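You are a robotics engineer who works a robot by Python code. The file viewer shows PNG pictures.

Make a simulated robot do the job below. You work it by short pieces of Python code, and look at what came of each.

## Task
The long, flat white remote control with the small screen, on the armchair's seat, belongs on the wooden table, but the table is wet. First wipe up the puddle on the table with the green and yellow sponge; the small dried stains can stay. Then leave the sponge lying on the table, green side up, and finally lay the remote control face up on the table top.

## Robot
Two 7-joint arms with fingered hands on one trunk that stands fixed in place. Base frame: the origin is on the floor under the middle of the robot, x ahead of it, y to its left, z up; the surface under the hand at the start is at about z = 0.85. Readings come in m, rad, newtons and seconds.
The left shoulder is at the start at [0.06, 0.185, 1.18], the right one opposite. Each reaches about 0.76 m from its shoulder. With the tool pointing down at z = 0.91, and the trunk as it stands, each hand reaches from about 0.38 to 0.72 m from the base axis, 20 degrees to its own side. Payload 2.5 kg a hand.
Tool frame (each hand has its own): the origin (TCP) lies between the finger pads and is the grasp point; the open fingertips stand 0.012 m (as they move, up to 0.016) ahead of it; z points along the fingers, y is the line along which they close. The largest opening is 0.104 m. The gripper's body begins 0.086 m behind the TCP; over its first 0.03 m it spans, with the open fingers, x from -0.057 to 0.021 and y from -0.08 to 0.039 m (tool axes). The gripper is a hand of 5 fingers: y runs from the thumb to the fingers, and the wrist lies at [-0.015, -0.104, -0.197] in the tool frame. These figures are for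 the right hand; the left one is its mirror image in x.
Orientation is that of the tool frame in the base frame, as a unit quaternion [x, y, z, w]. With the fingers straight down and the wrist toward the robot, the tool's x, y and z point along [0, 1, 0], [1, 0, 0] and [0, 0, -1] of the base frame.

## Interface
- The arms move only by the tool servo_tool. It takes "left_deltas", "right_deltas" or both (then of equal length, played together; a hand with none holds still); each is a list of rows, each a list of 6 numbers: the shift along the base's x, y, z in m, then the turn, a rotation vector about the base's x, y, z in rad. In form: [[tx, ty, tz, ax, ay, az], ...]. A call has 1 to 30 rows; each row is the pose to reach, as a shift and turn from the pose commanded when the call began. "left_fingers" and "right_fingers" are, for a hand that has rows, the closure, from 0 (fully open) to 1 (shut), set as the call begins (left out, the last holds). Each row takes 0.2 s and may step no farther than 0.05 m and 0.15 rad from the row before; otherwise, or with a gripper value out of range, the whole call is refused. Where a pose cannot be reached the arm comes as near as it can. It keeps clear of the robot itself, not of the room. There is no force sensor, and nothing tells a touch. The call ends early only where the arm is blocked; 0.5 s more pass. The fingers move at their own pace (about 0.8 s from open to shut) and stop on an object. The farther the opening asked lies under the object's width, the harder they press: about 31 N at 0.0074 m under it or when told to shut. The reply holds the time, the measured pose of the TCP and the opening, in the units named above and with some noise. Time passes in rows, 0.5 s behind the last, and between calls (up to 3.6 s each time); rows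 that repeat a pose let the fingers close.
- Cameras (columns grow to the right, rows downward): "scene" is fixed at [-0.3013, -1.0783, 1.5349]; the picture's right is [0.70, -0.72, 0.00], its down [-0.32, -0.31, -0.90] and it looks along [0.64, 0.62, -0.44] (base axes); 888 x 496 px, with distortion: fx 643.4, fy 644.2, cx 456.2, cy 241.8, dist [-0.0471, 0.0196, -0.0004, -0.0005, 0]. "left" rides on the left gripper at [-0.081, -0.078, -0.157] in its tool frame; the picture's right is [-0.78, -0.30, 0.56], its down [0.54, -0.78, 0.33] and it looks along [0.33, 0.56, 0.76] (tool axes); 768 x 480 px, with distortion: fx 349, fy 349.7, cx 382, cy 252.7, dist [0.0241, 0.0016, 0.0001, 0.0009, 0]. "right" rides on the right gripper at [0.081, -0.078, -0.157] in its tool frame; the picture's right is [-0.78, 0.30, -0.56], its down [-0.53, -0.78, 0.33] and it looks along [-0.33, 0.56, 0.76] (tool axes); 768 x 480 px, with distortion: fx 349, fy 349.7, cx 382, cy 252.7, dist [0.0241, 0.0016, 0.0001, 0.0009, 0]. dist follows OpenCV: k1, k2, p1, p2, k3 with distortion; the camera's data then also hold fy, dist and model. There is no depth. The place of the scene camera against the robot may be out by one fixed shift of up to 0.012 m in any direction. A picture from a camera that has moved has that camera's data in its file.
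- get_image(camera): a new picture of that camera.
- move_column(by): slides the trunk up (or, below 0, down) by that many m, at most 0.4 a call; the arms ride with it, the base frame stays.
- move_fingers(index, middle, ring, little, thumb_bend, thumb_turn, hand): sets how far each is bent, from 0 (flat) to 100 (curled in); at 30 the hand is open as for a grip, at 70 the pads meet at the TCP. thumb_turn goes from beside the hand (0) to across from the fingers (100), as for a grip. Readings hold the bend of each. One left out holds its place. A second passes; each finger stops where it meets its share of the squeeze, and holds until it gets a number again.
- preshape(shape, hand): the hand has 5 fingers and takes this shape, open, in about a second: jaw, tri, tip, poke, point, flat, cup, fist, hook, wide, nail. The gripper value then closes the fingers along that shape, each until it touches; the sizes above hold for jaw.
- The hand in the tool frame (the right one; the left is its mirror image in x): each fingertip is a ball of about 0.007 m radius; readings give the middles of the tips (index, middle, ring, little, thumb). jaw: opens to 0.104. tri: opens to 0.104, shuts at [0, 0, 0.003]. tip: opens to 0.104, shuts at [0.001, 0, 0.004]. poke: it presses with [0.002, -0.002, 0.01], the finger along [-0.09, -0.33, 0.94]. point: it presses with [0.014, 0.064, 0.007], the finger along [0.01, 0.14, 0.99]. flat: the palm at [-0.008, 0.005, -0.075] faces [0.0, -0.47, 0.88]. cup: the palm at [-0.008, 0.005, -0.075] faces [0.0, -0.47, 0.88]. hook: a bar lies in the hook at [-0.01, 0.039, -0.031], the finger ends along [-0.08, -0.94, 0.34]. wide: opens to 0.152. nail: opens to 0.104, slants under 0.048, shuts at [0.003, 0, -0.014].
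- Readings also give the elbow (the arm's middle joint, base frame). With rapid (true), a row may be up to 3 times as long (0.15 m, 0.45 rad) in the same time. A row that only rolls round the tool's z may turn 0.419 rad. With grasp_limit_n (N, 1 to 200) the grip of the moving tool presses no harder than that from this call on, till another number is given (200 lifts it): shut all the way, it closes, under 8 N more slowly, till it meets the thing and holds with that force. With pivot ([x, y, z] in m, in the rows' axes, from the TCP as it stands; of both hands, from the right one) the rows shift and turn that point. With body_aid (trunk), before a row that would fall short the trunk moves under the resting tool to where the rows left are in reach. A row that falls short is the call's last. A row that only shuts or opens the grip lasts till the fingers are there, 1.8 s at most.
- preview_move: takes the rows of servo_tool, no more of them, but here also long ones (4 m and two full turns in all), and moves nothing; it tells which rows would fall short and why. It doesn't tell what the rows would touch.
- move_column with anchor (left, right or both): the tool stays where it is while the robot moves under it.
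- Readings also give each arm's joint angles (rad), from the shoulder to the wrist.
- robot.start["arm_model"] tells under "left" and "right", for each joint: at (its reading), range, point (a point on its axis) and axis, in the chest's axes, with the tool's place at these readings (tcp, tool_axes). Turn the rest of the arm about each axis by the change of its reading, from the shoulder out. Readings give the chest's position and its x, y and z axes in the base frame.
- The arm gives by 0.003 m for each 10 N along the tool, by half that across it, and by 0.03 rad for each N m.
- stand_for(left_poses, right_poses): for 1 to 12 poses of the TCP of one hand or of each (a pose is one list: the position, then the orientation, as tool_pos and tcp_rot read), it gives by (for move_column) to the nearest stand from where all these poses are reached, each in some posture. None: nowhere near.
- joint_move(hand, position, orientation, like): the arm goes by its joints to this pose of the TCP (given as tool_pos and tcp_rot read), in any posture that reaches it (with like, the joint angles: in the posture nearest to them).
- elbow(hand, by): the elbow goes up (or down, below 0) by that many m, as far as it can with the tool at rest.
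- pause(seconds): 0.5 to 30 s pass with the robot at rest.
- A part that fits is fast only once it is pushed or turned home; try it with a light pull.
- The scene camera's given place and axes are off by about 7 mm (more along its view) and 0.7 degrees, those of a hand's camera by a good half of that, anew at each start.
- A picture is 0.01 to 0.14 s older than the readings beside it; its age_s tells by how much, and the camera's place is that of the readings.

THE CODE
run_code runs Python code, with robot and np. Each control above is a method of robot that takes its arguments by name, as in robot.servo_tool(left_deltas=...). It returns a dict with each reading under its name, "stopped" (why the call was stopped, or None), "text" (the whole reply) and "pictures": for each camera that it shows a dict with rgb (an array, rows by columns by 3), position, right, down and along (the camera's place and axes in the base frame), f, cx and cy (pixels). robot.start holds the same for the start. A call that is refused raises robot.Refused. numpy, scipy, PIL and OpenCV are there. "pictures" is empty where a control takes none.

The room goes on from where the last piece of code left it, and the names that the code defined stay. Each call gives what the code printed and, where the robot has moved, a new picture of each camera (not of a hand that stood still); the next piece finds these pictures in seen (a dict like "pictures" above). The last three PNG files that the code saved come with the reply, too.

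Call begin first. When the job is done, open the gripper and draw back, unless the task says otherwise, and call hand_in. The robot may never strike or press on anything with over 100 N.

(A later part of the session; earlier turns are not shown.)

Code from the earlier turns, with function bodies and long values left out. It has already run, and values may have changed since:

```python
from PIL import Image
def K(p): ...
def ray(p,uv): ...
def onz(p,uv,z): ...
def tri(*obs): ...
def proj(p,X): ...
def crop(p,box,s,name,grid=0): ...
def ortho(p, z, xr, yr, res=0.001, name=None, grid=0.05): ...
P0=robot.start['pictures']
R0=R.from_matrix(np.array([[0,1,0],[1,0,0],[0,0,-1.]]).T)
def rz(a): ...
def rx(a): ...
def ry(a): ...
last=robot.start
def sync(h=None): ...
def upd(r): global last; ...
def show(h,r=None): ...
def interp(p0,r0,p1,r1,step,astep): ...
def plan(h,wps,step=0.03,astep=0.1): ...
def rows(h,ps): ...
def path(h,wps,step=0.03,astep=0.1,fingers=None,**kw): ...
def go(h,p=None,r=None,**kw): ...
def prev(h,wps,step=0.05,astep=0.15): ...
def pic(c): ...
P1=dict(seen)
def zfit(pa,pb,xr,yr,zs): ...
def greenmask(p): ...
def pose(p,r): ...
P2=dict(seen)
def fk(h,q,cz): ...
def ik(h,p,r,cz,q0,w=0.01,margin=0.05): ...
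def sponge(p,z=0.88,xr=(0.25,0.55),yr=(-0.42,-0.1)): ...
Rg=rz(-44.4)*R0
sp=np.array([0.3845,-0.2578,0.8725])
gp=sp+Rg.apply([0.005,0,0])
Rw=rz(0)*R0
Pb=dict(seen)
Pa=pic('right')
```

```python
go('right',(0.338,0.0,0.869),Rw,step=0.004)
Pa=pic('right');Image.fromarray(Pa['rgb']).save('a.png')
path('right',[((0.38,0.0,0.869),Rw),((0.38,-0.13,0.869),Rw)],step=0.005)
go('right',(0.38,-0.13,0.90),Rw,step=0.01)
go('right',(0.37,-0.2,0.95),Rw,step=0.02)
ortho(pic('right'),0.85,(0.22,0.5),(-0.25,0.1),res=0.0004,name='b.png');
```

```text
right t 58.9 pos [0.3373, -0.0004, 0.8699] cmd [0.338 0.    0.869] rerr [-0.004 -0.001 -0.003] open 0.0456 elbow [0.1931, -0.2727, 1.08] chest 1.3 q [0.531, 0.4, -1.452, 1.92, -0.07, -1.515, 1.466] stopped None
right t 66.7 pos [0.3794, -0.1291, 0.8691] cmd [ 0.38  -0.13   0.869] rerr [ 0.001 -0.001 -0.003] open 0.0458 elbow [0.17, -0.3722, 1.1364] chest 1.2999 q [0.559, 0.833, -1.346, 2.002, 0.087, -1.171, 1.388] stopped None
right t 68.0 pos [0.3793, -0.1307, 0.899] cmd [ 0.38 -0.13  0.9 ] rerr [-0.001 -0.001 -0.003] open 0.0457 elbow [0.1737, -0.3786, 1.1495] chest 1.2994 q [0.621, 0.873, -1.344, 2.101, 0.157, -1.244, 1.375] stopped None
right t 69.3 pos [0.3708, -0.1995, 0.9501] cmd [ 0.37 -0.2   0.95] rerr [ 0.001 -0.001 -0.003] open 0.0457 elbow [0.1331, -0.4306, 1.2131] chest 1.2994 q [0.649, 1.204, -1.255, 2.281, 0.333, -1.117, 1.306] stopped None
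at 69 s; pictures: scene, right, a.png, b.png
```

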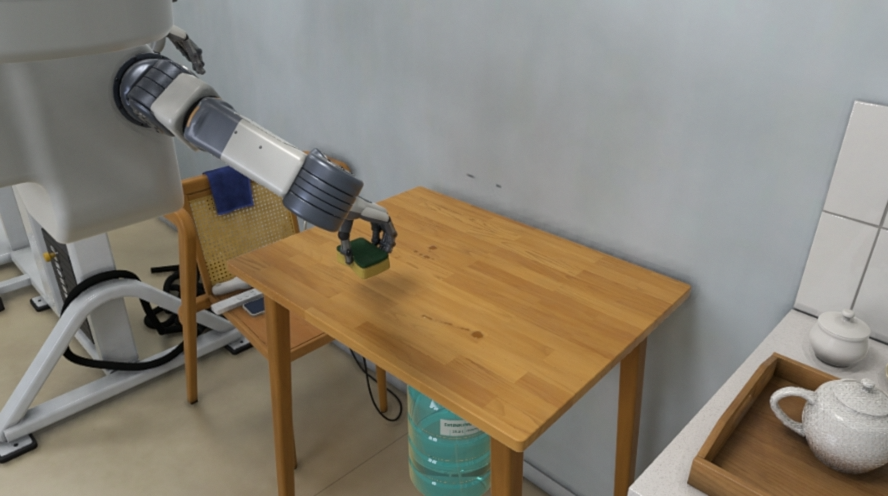

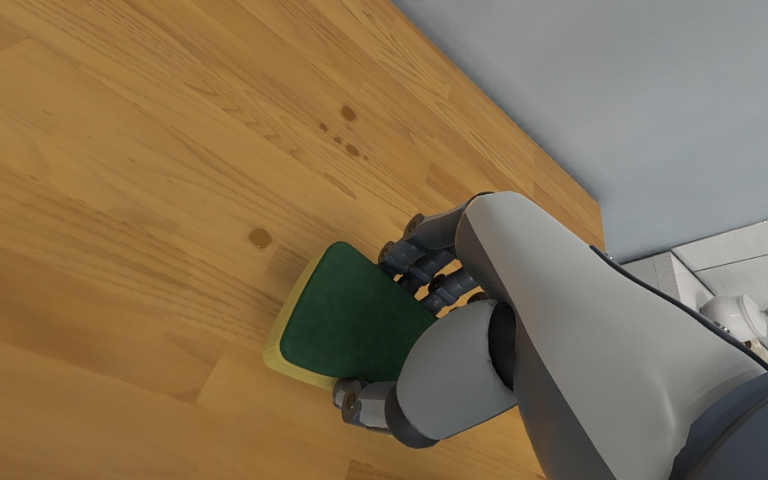

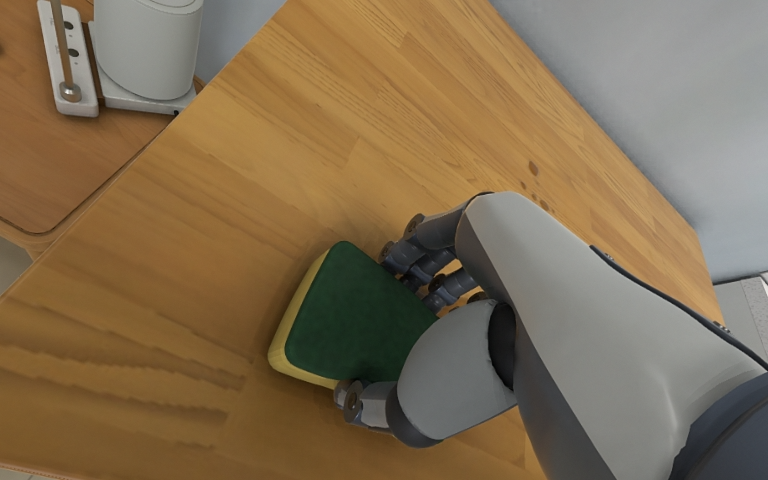

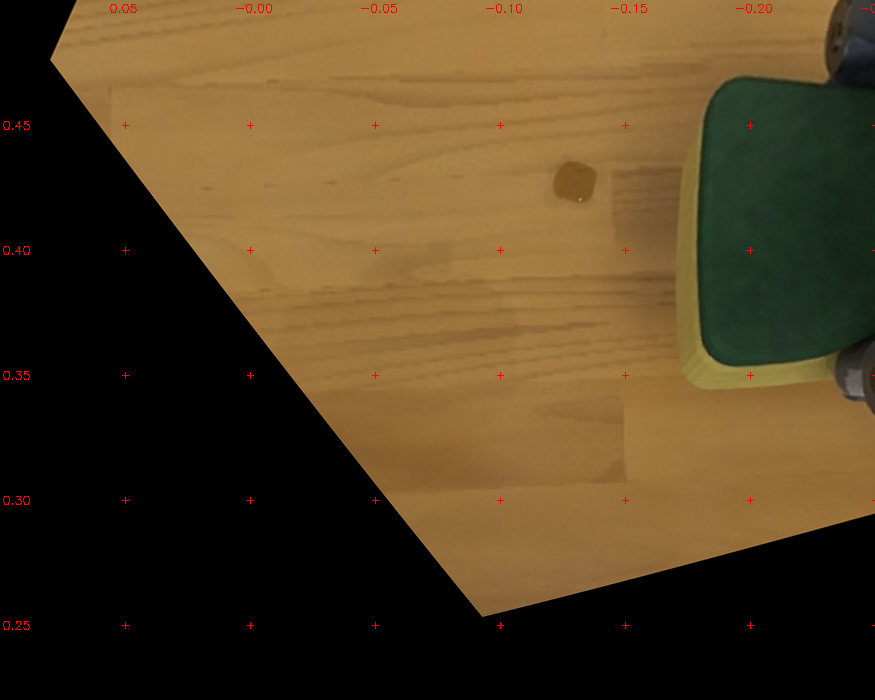

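```python
zw=0.868
go('right',(0.36,-0.13,0.89),Rw,step=0.02)
go('right',(0.355,-0.12,zw),Rw,step=0.007)
path('right',[((0.325,-0.11,zw),Rw),((0.325,0.0,zw),Rw),((0.365,0.0,zw),Rw),((0.365,-0.11,zw),Rw),((0.395,-0.11,zw),Rw),((0.395,0.0,zw),Rw),((0.425,0.0,zw),Rw),((0.425,-0.15,zw),Rw)],step=0.007)
go('right',(0.425,-0.15,0.90),Rw,step=0.01)
go('right',(0.35,-0.2,0.93),Rw,step=0.02)
ortho(pic('right'),0.85,(0.22,0.5),(-0.25,0.1),res=0.0004,name='b.png');
```

```text
right t 70.7 pos [0.3607, -0.1304, 0.8901] cmd [ 0.36 -0.13  0.89] rerr [-0.001 -0.001 -0.006] open 0.0457 elbow [0.1644, -0.3831, 1.145] chest 1.2995 q [0.562, 0.883, -1.36, 2.131, 0.084, -1.251, 1.412] stopped None
right t 72.0 pos [0.3556, -0.1206, 0.8691] cmd [ 0.355 -0.12   0.868] rerr [-0.003 -0.003 -0.006] open 0.0457 elbow [0.1612, -0.3686, 1.1289] chest 1.2996 q [0.522, 0.829, -1.377, 2.066, 0.016, -1.236, 1.436] stopped None
right t 91.7 pos [0.4243, -0.149, 0.8706] cmd [ 0.425 -0.15   0.868] rerr [-0.001 -0.001 -0.004] open 0.0456 elbow [0.1749, -0.3706, 1.1393] chest 1.3002 q [0.6, 0.819, -1.267, 1.848, 0.201, -1.054, 1.264] stopped None
right t 92.9 pos [0.4246, -0.1504, 0.9008] cmd [ 0.425 -0.15   0.9  ] rerr [-0.003  0.    -0.004] open 0.0456 elbow [0.1832, -0.3779, 1.1536] chest 1.2998 q [0.665, 0.864, -1.269, 1.948, 0.272, -1.129, 1.251] stopped None
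right t 94.4 pos [0.3495, -0.1998, 0.9294] cmd [ 0.35 -0.2   0.93] rerr [-0.001 -0.001 -0.003] open 0.0456 elbow [0.1219, -0.431, 1.2051] chest 1.2998 q [0.522, 1.211, -1.243, 2.293, 0.206, -1.096, 1.361] stopped None
at 94 s; pictures: scene, right, b.png
```

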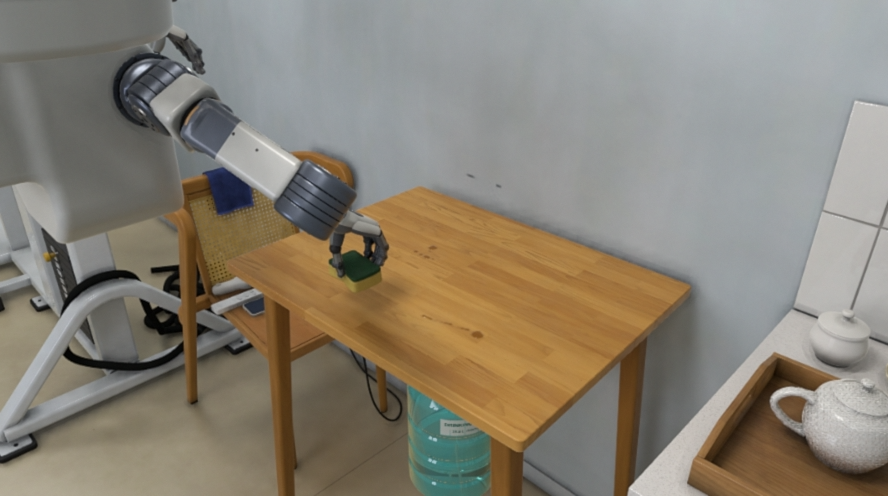

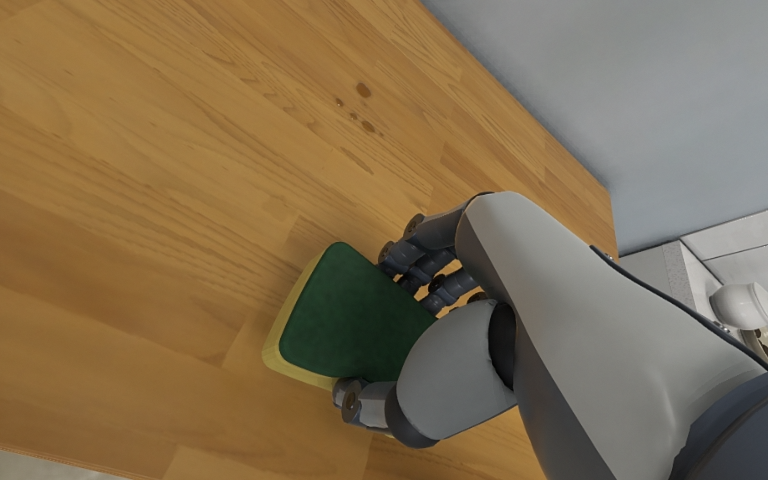

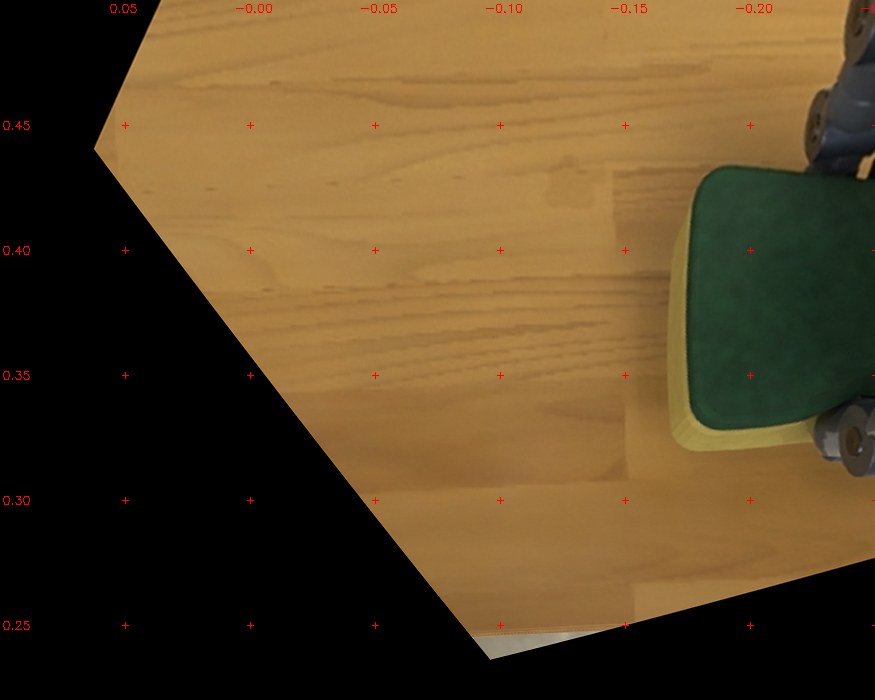

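```python
print(onz(P2['right'],(442,292),0.85),onz(P2['right'],(248,389),0.85),onz(P2['right'],(401,308),0.85))
prev('right',[((0.427,-0.17,0.89),Rw),((0.427,-0.08,zw),Rw),((0.565,-0.08,zw),Rw),((0.565,-0.2,zw),Rw),((0.605,-0.2,zw),Rw),((0.605,-0.08,zw),Rw),((0.42,-0.46,zw),Rw)])
go('right',(0.427,-0.17,0.89),Rw,step=0.02)
go('right',(0.427,-0.16,zw),Rw,step=0.007)
path('right',[((0.427,-0.09,zw),Rw),((0.427,-0.16,zw),Rw),((0.427,-0.09,zw),Rw)],step=0.007)
path('right',[((0.427,-0.09,0.895),Rw),((0.58,-0.08,0.895),Rw)],step=0.02)
go('right',(0.58,-0.08,zw),Rw,step=0.007)
path('right',[((0.57,-0.09,zw),Rw),((0.57,-0.19,zw),Rw),((0.602,-0.19,zw),Rw),((0.602,-0.09,zw),Rw),((0.585,-0.09,zw),Rw),((0.585,-0.19,zw),Rw)],step=0.006)
go('right',(0.585,-0.19,0.90),Rw,step=0.01)
go('right',(0.50,-0.27,0.95),Rw,step=0.02)
```

```text
[ 0.43073247 -0.43581319  0.85      ] [ 0.37048039 -0.22547078  0.85      ] [ 0.41713729 -0.37445633  0.85      ]
every row is in reach
right fingertips at the last pose, as now bent (base frame): [[0.45, -0.454, 0.864], [0.449, -0.471, 0.864], [0.446, -0.488, 0.867], [0.445, -0.503, 0.88], [0.387, -0.459, 0.865]]
right t 95.8 pos [0.4275, -0.1709, 0.8912] cmd [ 0.427 -0.17   0.89 ] rerr [ 0.     0.    -0.003] open 0.0456 elbow [0.1698, -0.386, 1.1583] chest 1.2997 q [0.649, 0.909, -1.265, 1.915, 0.281, -1.049, 1.237] stopped None
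right t 96.9 pos [0.4272, -0.1619, 0.869] cmd [ 0.427 -0.16   0.868] rerr [-0.001 -0.001 -0.004] open 0.0456 elbow [0.1732, -0.3755, 1.1461] chest 1.2998 q [0.614, 0.85, -1.276, 1.847, 0.218, -1.026, 1.26] stopped None
right t 103.4 pos [0.4284, -0.092, 0.8684] cmd [ 0.427 -0.09   0.868] rerr [-0.004  0.001 -0.004] open 0.0456 elbow [0.1991, -0.3298, 1.1199] chest 1.3002 q [0.628, 0.634, -1.297, 1.799, 0.152, -1.189, 1.293] stopped None
right t 105.9 pos [0.5799, -0.081, 0.8961] cmd [ 0.58  -0.08   0.895] rerr [0.    0.003 0.   ] open 0.0456 elbow [0.2749, -0.2517, 1.1486] chest 1.3001 q [0.935, 0.319, -1.236, 1.1, 0.471, -0.949, 0.941] stopped None
right t 107.1 pos [0.5803, -0.0805, 0.8695] cmd [ 0.58  -0.08   0.868] rerr [-0.003 -0.003 -0.003] open 0.0456 elbow [0.2706, -0.2403, 1.1425] chest 1.3002 q [0.904, 0.272, -1.241, 0.99, 0.438, -0.866, 0.939] stopped None
right t 120.9 pos [0.5857, -0.1889, 0.8697] cmd [ 0.585 -0.19   0.868] rerr [-0.001  0.001 -0.003] open 0.0456 elbow [0.2552, -0.3013, 1.1542] chest 1.3002 q [0.895, 0.517, -1.216, 1.026, 0.641, -0.726, 0.731] stopped None
right t 122.1 pos [0.5848, -0.1898, 0.9002] cmd [ 0.585 -0.19   0.9  ] rerr [-0.001 -0.001 -0.003] open 0.0454 elbow [0.2541, -0.3176, 1.166] chest 1.3002 q [0.942, 0.581, -1.234, 1.15, 0.668, -0.81, 0.759] stopped None
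right t 123.8 pos [0.4996, -0.2704, 0.9503] cmd [ 0.5  -0.27  0.95] rerr [-0.001 -0.001 -0.003] open 0.0454 elbow [0.179, -0.4107, 1.2048] chest 1.3002 q [0.834, 1.061, -1.162, 1.695, 0.737, -0.866, 0.813] stopped None
at 124 s; pictures: scene, right
```

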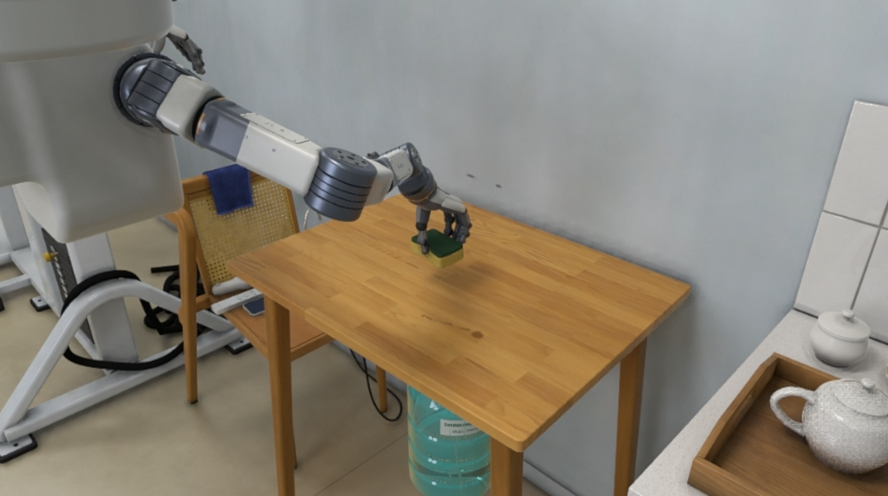

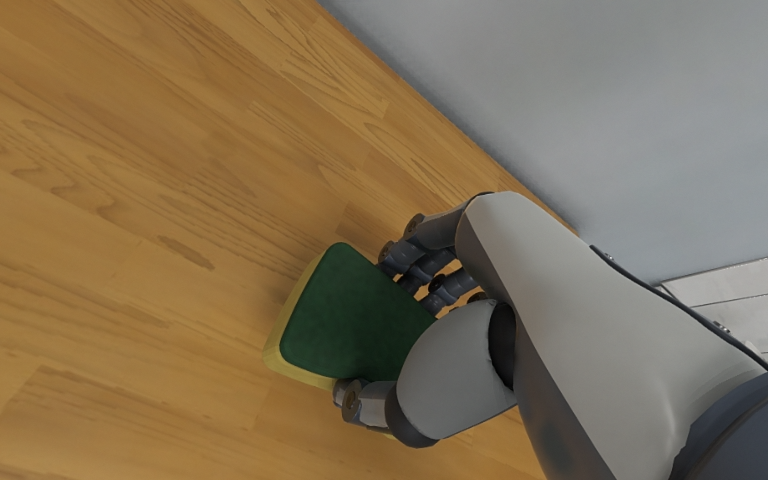

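```python
go('right',(0.372,-0.19,0.895),Rw,step=0.02)
go('right',(0.372,-0.19,zw),Rw,step=0.007)
path('right',[((0.372,-0.25,zw),Rw),((0.405,-0.32,zw),Rw),((0.43,-0.46,zw),Rw),((0.405,-0.32,zw),Rw),((0.372,-0.25,zw),Rw),((0.372,-0.2,zw),Rw),((0.405,-0.32,zw),Rw),((0.43,-0.46,zw),Rw)],step=0.008)
go('right',(0.43,-0.46,0.90),Rw,step=0.01)
go('right',(0.38,-0.5,1.0),Rw,step=0.02)
ortho(pic('right'),0.85,(0.22,0.7),(-0.65,0.1),res=0.0006,name='b.png');
```

```text
right t 126.0 pos [0.3708, -0.1906, 0.8965] cmd [ 0.372 -0.19   0.895] rerr [-0.001 -0.001 -0.003] open 0.0454 elbow [0.1378, -0.412, 1.1787] chest 1.2995 q [0.511, 1.079, -1.253, 2.124, 0.166, -1.054, 1.34] stopped None
right t 127.1 pos [0.3722, -0.1905, 0.8703] cmd [ 0.372 -0.19   0.868] rerr [-0.001 -0.001 -0.003] open 0.0454 elbow [0.1351, -0.4071, 1.1607] chest 1.2996 q [0.473, 1.033, -1.264, 2.037, 0.108, -1.0, 1.358] stopped None
right t 149.9 pos [0.4293, -0.458, 0.8688] cmd [ 0.43  -0.46   0.868] rerr [-0.003  0.    -0.003] open 0.0455 elbow [0.132, -0.4363, 1.241] chest 1.3015 q [0.908, 1.281, -1.655, 1.22, 1.915, -0.194, -0.325] stopped None
right t 151.1 pos [0.4289, -0.4607, 0.9004] cmd [ 0.43 -0.46  0.9 ] rerr [ 0.     0.    -0.003] open 0.0454 elbow [0.125, -0.446, 1.2589] chest 1.3006 q [1.016, 1.361, -1.695, 1.323, 1.742, -0.251, -0.148] stopped None
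right t 152.7 pos [0.3797, -0.5009, 1.0009] cmd [ 0.38 -0.5   1.  ] rerr [-0.003 -0.003  0.   ] open 0.0454 elbow [0.0455, -0.4549, 1.3089] chest 1.2993 q [1.124, 1.702, -1.567, 1.548, 1.85, -0.503, -0.316] stopped None
at 153 s; pictures: scene, right, b.png
```

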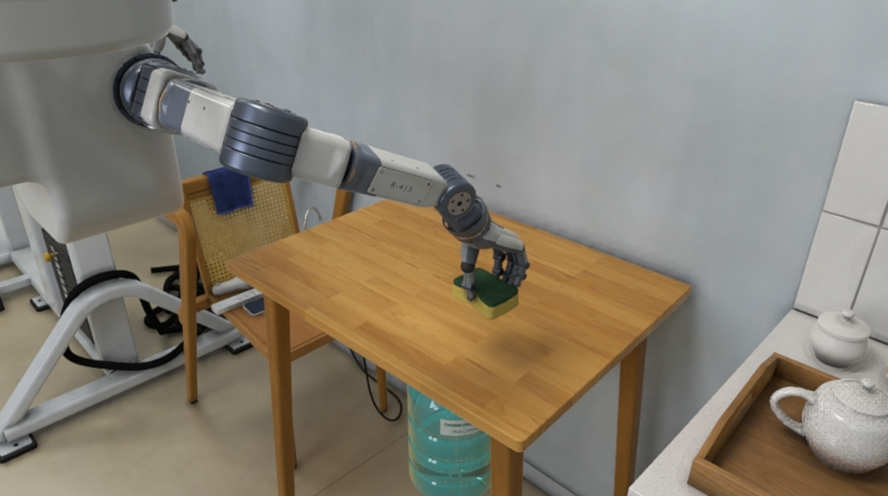

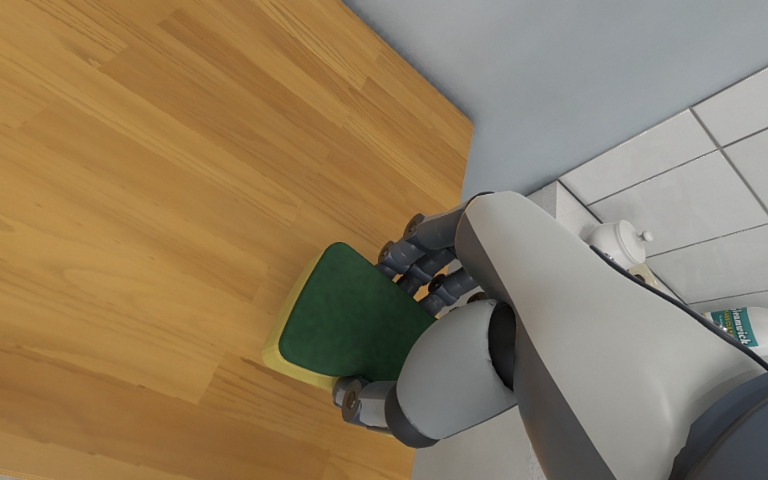

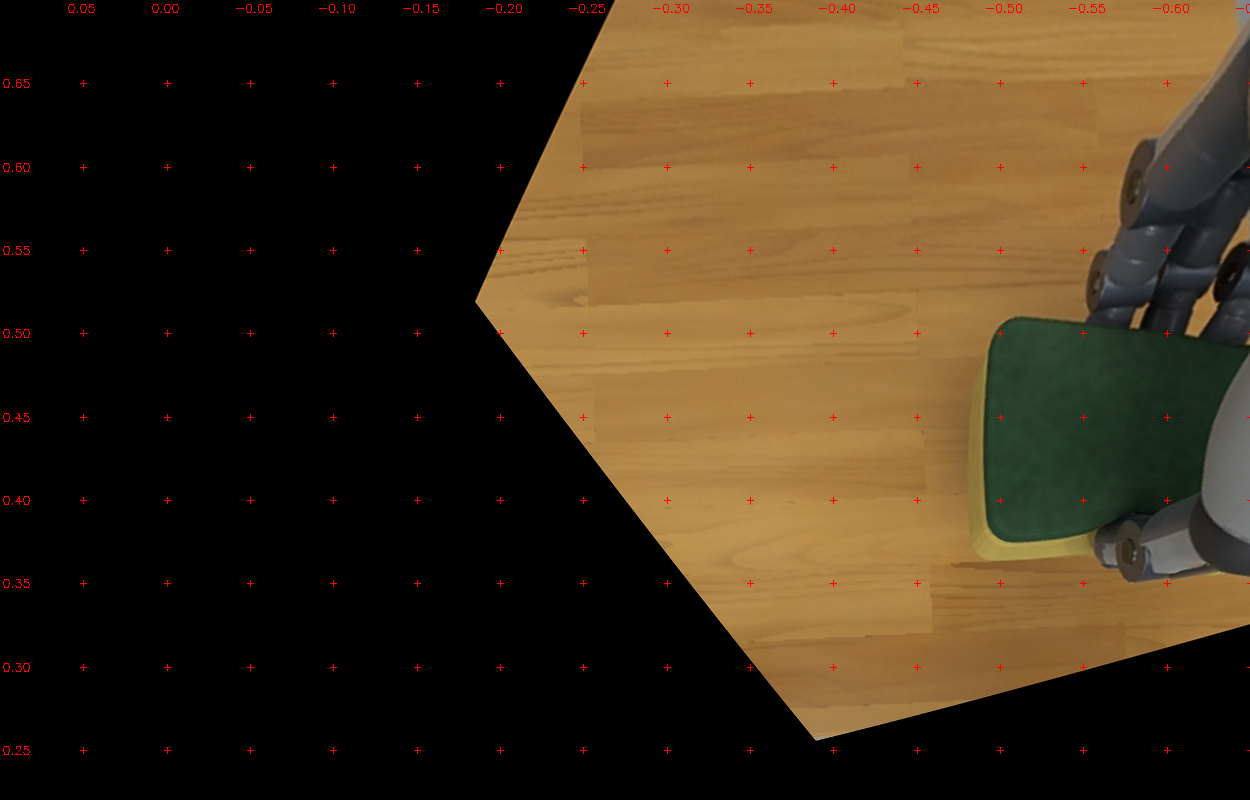

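```python
path('right',[((0.42,-0.3,0.98),Rw),((0.34,-0.09,0.96),Rw)],step=0.025)
Pa=pic('right');ortho(Pa,0.85,(0.22,0.6),(-0.2,0.2),res=0.0004,name='a.png',grid=0)
crop(pic('scene'),(220,180,560,400),4,'b.png')
```

```text
right t 157.0 pos [0.3393, -0.0897, 0.9604] cmd [ 0.34 -0.09  0.96] rerr [-0.003 -0.003 -0.003] open 0.0454 elbow [0.2182, -0.3656, 1.1761] chest 1.3013 q [0.916, 0.798, -1.6, 2.356, 0.246, -1.557, 1.59] stopped None
at 157 s; pictures: scene, right, a.png, b.png
```

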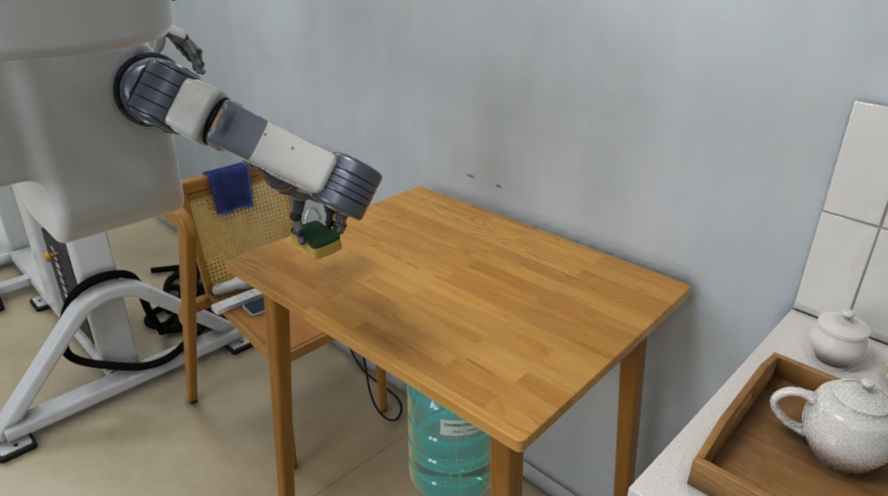

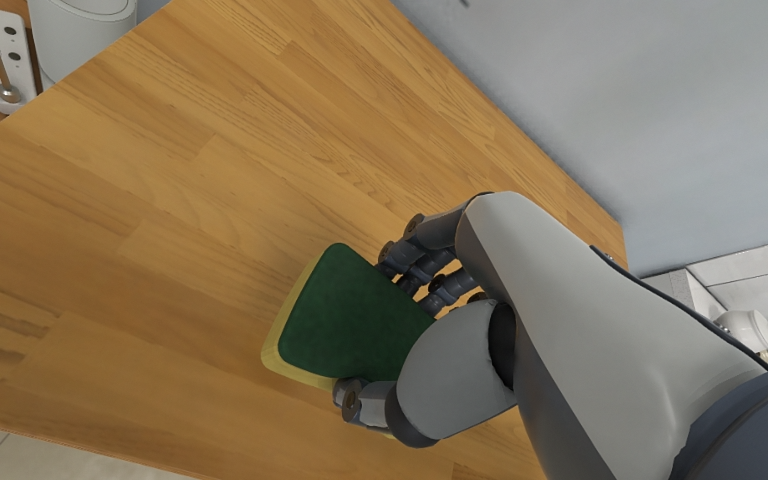

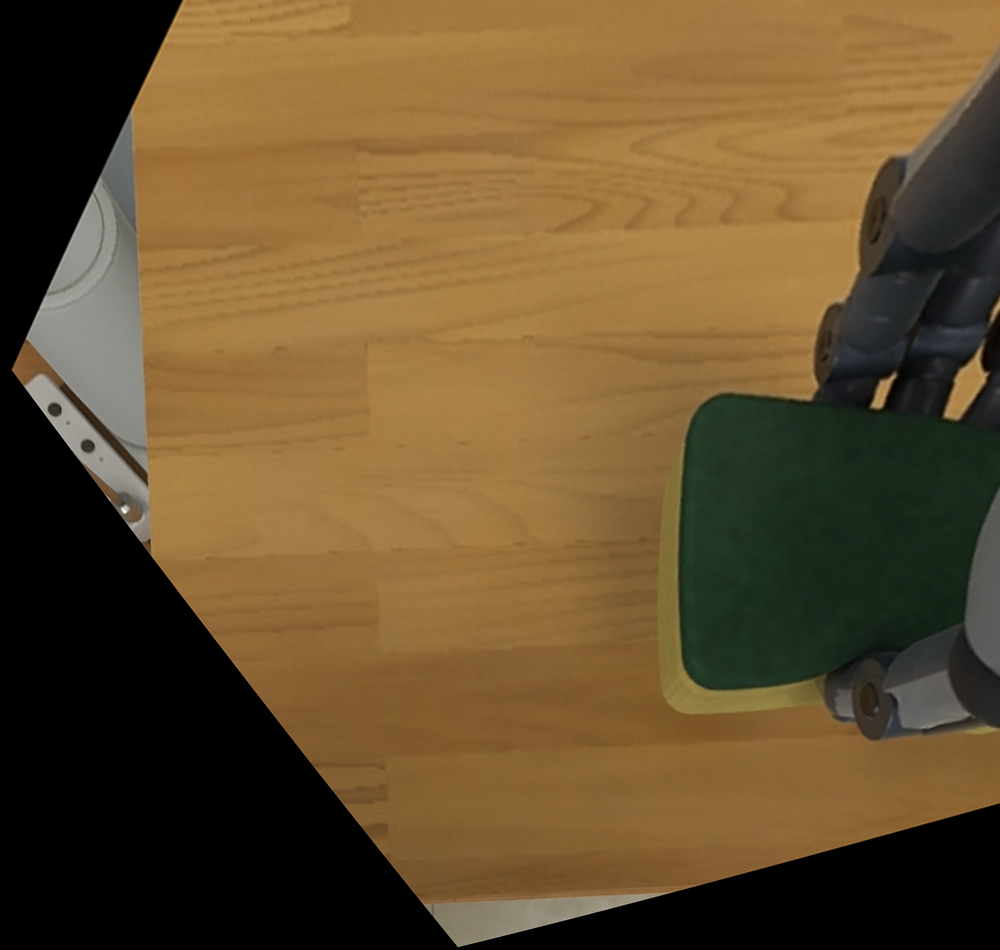

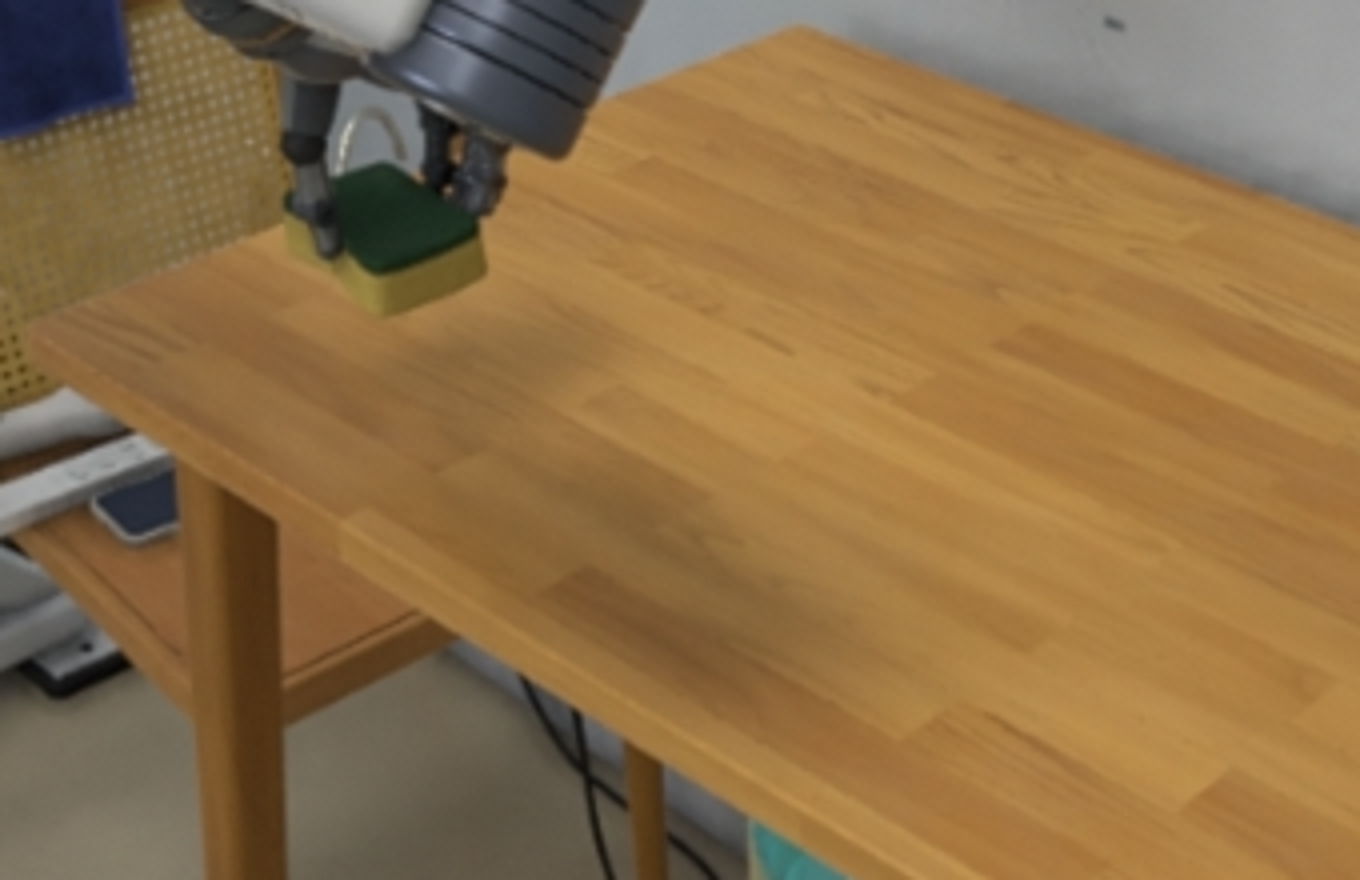

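```python
Rg=rz(-30)*R0
pp=np.array([0.40,-0.265,0.8715])
go('right',pp+[0,0,0.04],Rg,step=0.025)
go('right',pp,Rg,step=0.007)
for f in [0.42,0.28,0.05]:
    path('right',[(None,None)]*3,fingers=f);print(last['right_fingertips'])
go('right',pp+[0,0,0.1],Rg,step=0.012)
```

```text
right t 159.1 pos [0.4009, -0.2658, 0.9099] cmd [ 0.4    -0.265   0.9115] rerr [-0.004 -0.005  0.   ] open 0.0454 elbow [0.1618, -0.4204, 1.2116] chest 1.301 q [0.831, 1.124, -1.491, 2.04, 0.309, -1.262, 1.768] stopped None
right t 160.7 pos [0.4002, -0.2654, 0.8721] cmd [ 0.4    -0.265   0.8715] rerr [-0.007 -0.004  0.003] open 0.0454 elbow [0.1676, -0.4128, 1.1941] chest 1.2975 q [0.799, 1.059, -1.559, 1.927, 0.23, -1.192, 1.836] stopped None
right t 162.2 pos [0.3999, -0.2652, 0.8716] cmd [ 0.4    -0.265   0.8715] rerr [-0.007 -0.004  0.003] open 0.0514 elbow [0.1676, -0.4128, 1.1941] chest 1.2976 q [0.798, 1.058, -1.557, 1.925, 0.23, -1.192, 1.836] stopped None
[[0.0058, 0.0343, 0.0046], [-0.0112, 0.0345, 0.0045], [-0.0284, 0.0338, -0.0005], [-0.0427, 0.0339, -0.012], [0.0009, -0.0311, 0.0031]]
right t 163.3 pos [0.4002, -0.2647, 0.8712] cmd [ 0.4    -0.265   0.8715] rerr [-0.007 -0.004  0.   ] open 0.0773 elbow [0.1676, -0.4128, 1.1941] chest 1.2976 q [0.798, 1.058, -1.557, 1.925, 0.23, -1.192, 1.836] stopped None
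[[0.0057, 0.0451, 0.0042], [-0.0104, 0.0454, 0.0037], [-0.0279, 0.0451, 0.0], [-0.0415, 0.0463, -0.0143], [-0.0001, -0.0453, 0.0032]]
right t 164.5 pos [0.4002, -0.2647, 0.8713] cmd [ 0.4    -0.265   0.8715] rerr [-0.007 -0.004  0.003] open 0.0972 elbow [0.1676, -0.4128, 1.1941] chest 1.2976 q [0.798, 1.058, -1.557, 1.925, 0.23, -1.192, 1.836] stopped None
[[0.0062, 0.0549, 0.0041], [-0.011, 0.0563, 0.0033], [-0.0285, 0.0576, -0.0001], [-0.042, 0.0547, -0.0182], [-0.001, -0.0565, 0.0015]]
right t 166.8 pos [0.3997, -0.2647, 0.9714] cmd [ 0.4    -0.265   0.9715] rerr [0.002 0.001 0.002] open 0.0972 elbow [0.1524, -0.435, 1.234] chest 1.2976 q [0.946, 1.21, -1.419, 2.196, 0.476, -1.377, 1.681] stopped None
at 167 s; pictures: scene, right
```

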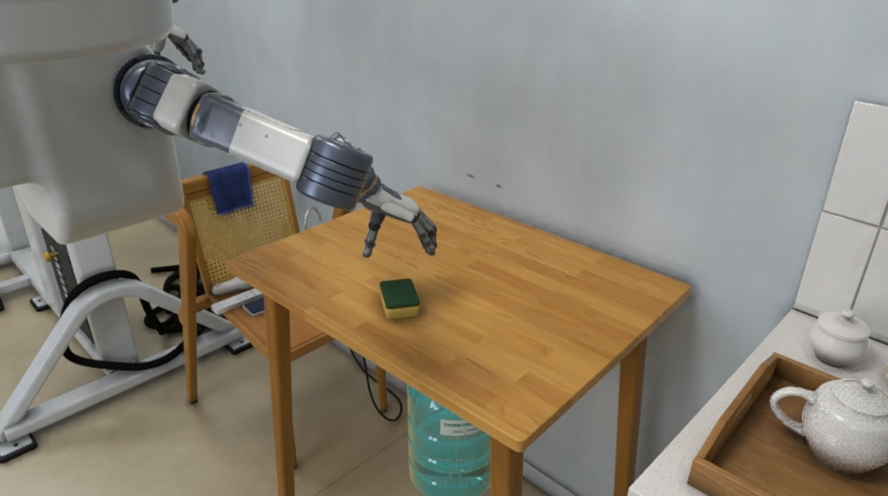

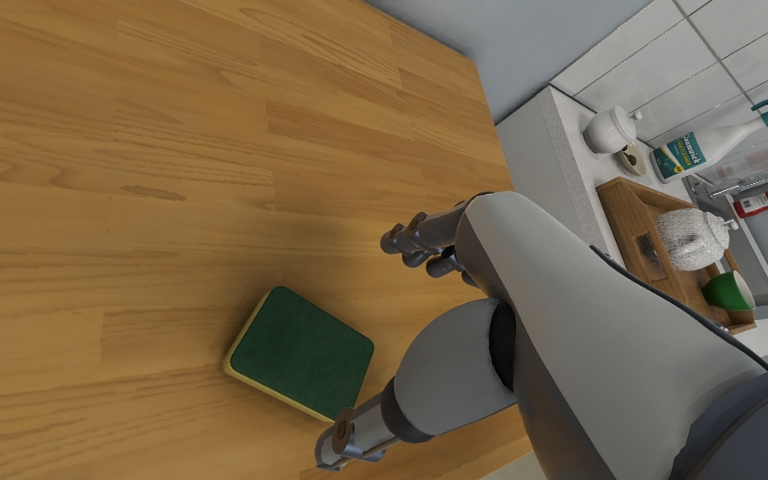

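```python
go('right',(0.40,-0.33,1.12),rz(-10)*R0)
L=[P0['left'],P1['left'],P2['left']]
sync('left')
go('left',(0.42,0.42,1.12),R0);L.append(pic('left'))
go('left',(0.30,0.30,1.05),R0);L.append(pic('left'))
Image.fromarray(L[3]['rgb']).resize((1536,960),Image.BICUBIC).save('a.png')
Image.fromarray(L[4]['rgb']).resize((1536,960),Image.BICUBIC).save('b.png')
```

```text
right t 168.6 pos [0.4002, -0.3296, 1.1205] cmd [ 0.4  -0.33  1.12] rerr [-0.001  0.002 -0.002] open 0.0972 elbow [0.0685, -0.4566, 1.3049] chest 1.2976 q [1.203, 1.616, -1.131, 2.208, 1.152, -1.168, 0.859] stopped None
left t 170.0 pos [0.4212, 0.4203, 1.1188] cmd [0.42 0.42 1.12] rerr [-0.001  0.001 -0.001] open 0.1039 elbow [0.055, 0.4535, 1.3146] chest 1.2976 q [0.96, 1.677, -0.948, 1.806, 1.525, -0.937, 0.185] stopped None
left t 171.8 pos [0.3065, 0.3065, 1.0518] cmd [0.3  0.3  1.05] rerr [0.    0.    0.003] open 0.1039 elbow [-0.0024, 0.4432, 1.3543] chest 1.2976 q [0.89, 1.965, -1.3, 2.515, 0.834, -0.691, 0.984] stopped None
at 172 s; pictures: scene, right, left, a.png, b.png
```

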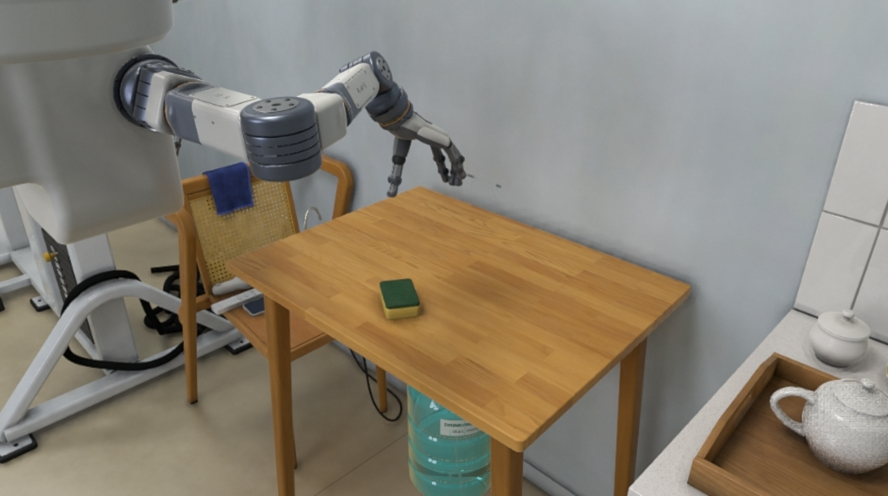

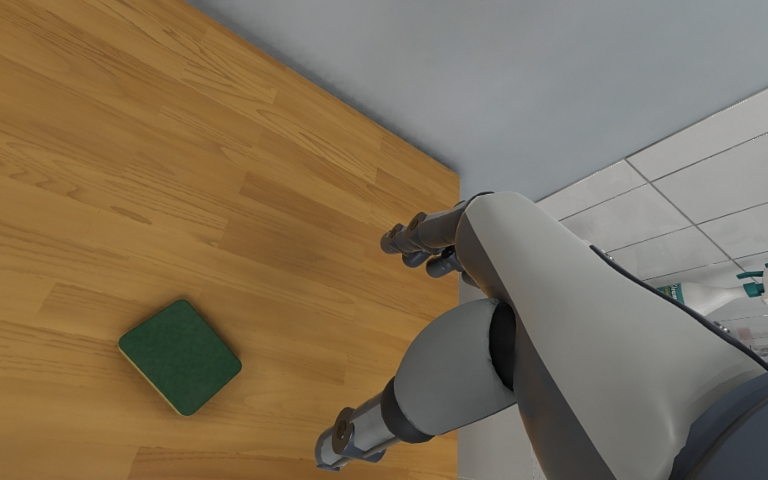

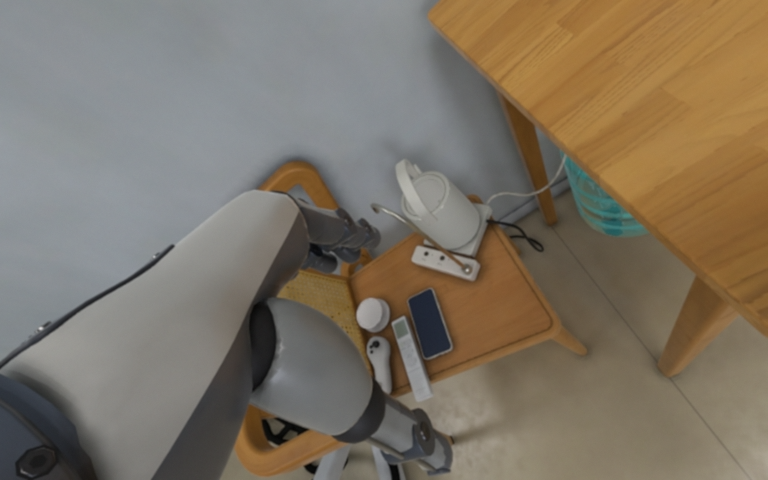

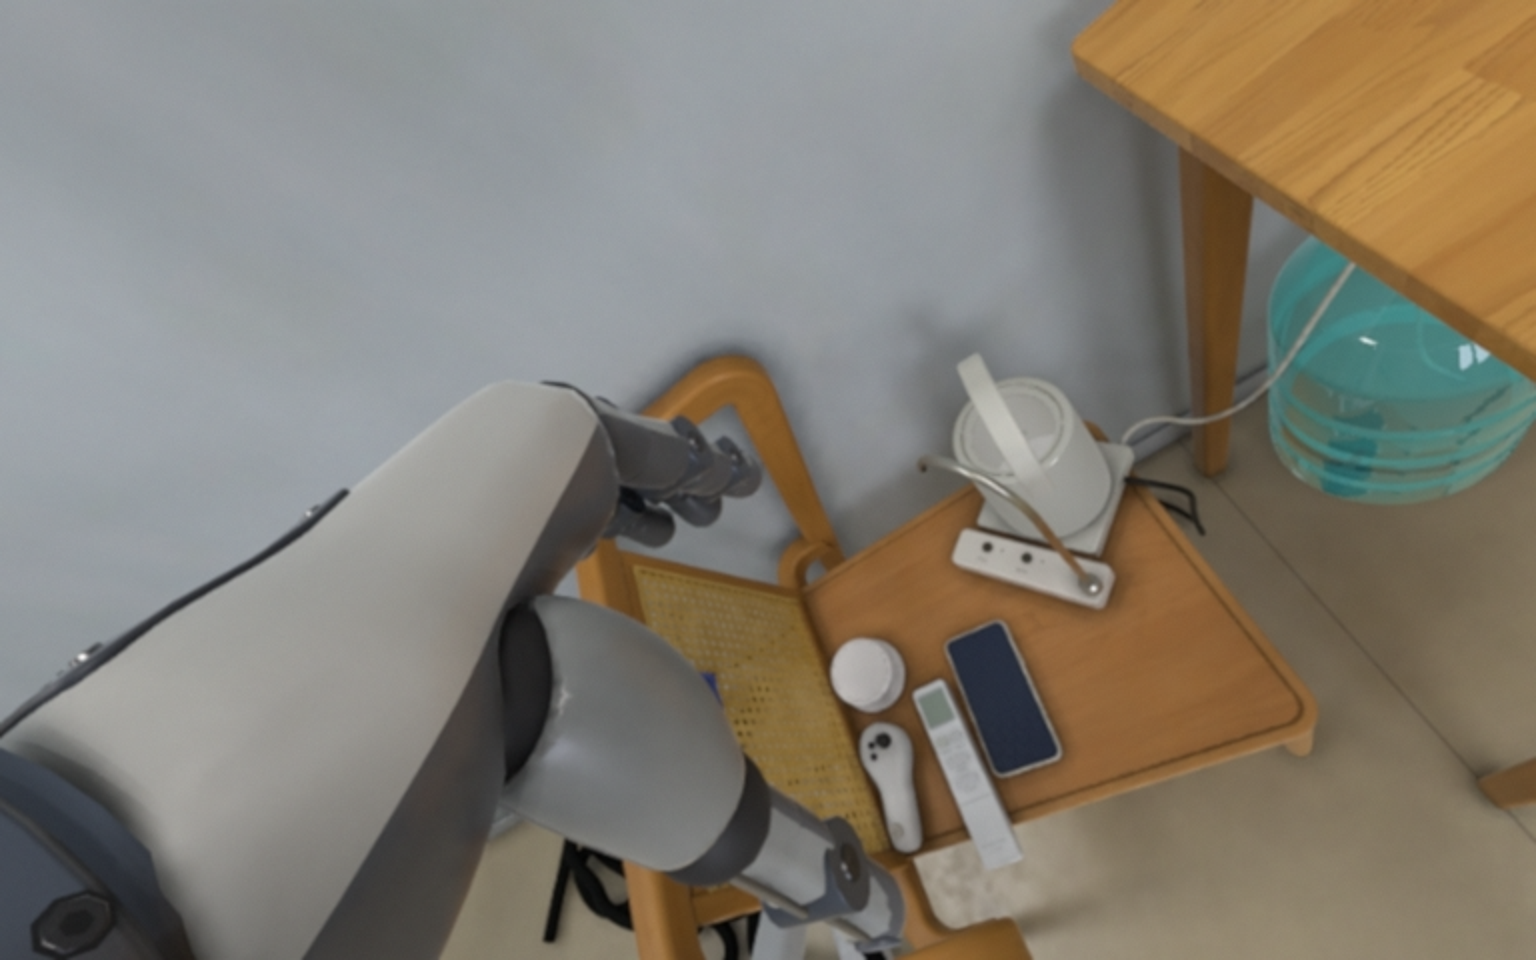

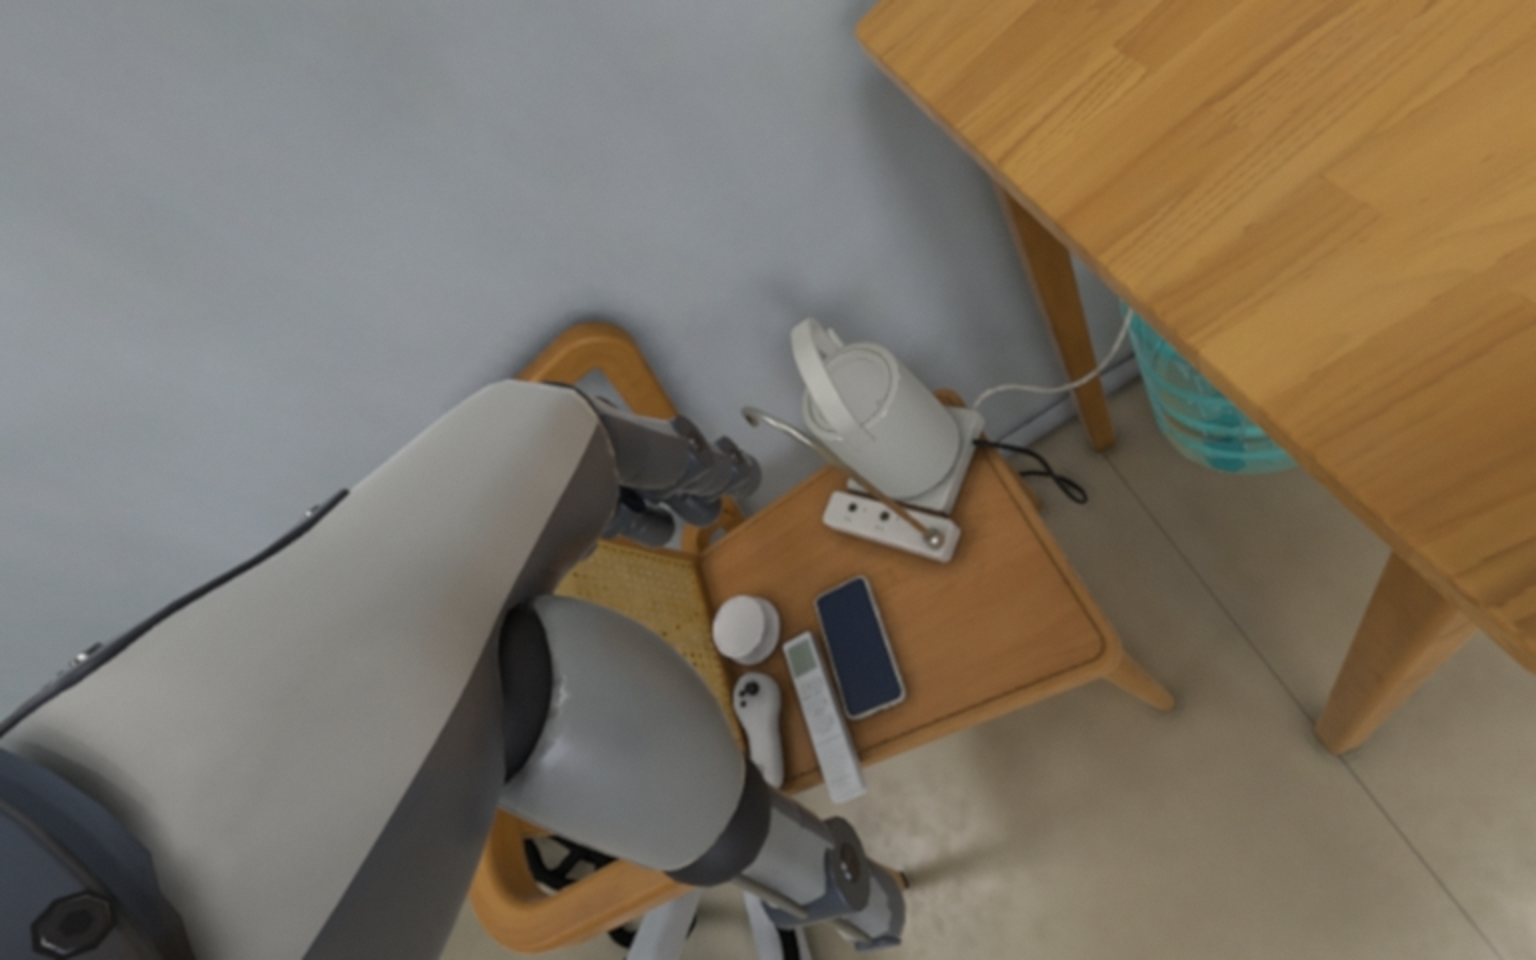

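```python
sync('left')
def h2(u,v): return ((u-.5)/2,(v-.5)/2)
def c5(u,v): return (340+(u-2)/5,220+(v-2)/5)
for n,a,b,c in [('TL',(440,468),(912,692),(782,643)),('TR',(512,428),(944,678),(810,631)),('BR',(682,832),(1024,858),(866,792)),('BL',(600,868),(986,870),(835,803)),
  ('stick',(366,574),(883,741),(751,689)),('tapbase',(852,190),(1093,586),(934,540)),('btn1',(620,113),(987,547),(852,507)),('phoneBR',(778,597),(1062,757),(906,697)),('phoneBL',(633,653),(998,777),(851,719)),('jar top',(322,418),(860,673),(741,626))]:
    print(n,tri((L[1],c5(*a)),(L[3],h2(*b)),(L[4],h2(*c))))
print('spout',tri((L[1],(423,193)),(L[3],h2(923,466)),(L[4],h2(750,420))))
print('seat front near corner',tri((L[1],(610,316)),(L[3],h2(1314,722)),(L[4],h2(1117,660))))
print('far arm top',tri((L[1],(338,148)),(L[3],h2(738,358)),(L[4],h2(605,325))))
print('near back corner',tri((L[1],(300,455)),(L[4],h2(500,935))))
print('near leg foot',tri((L[1],(482,436)),(L[4],h2(906,880))))
ortho(L[1],0.47,(0.15,0.9),(0.05,0.9),res=0.0007,name='a.png')
ortho(L[4],0.47,(0.15,0.9),(0.05,0.9),res=0.0007,name='b.png')
crop(pic('scene'),(150,130,400,420),4,'c.png',20)
```

```text
TL (array([0.5913, 0.6101, 0.4336]), [0.0019, 0.0006, 0.0014])
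TR (array([0.5882, 0.566 , 0.4333]), [0.0004, 0.0009, 0.0012])
BR (array([0.3858, 0.5746, 0.4268]), [0.0009, 0.0004, 0.0011])
BL (array([0.3893, 0.6201, 0.4202]), [0.0015, 0.0009, 0.0007])
stick (array([0.548 , 0.6591, 0.4616]), [0.0014, 0.0007, 0.0012])
tapbase (array([0.5921, 0.363 , 0.4653]), [0.0004, 0.0012, 0.0012])
btn1 (array([0.6988, 0.4395, 0.4522]), [0.001, 0.0006, 0.0008])
phoneBR (array([0.4603, 0.489 , 0.4173]), [0.0004, 0.0005, 0.0008])
phoneBL (array([0.4673, 0.5628, 0.4193]), [0.001, 0.0005, 0.0005])
jar top (array([0.6448, 0.6608, 0.4376]), [0.002, 0.0025, 0.001])
spout (array([0.6824, 0.4199, 0.7199]), [0.001, 0.0005, 0.0013])
seat front near corner (array([0.4023, 0.2676, 0.402 ]), [0.002, 0.0007, 0.0022])
far arm top (array([0.9105, 0.5345, 0.7562]), [0.0038, 0.0021, 0.0019])
near back corner (array([0.3507, 0.8154, 0.7384]), [0.0017, 0.0017])
near leg foot (array([ 0.3268,  0.7771, -0.0503]), [0.0016, 0.0016])
at 172 s; pictures: a.png, b.png, c.png
```

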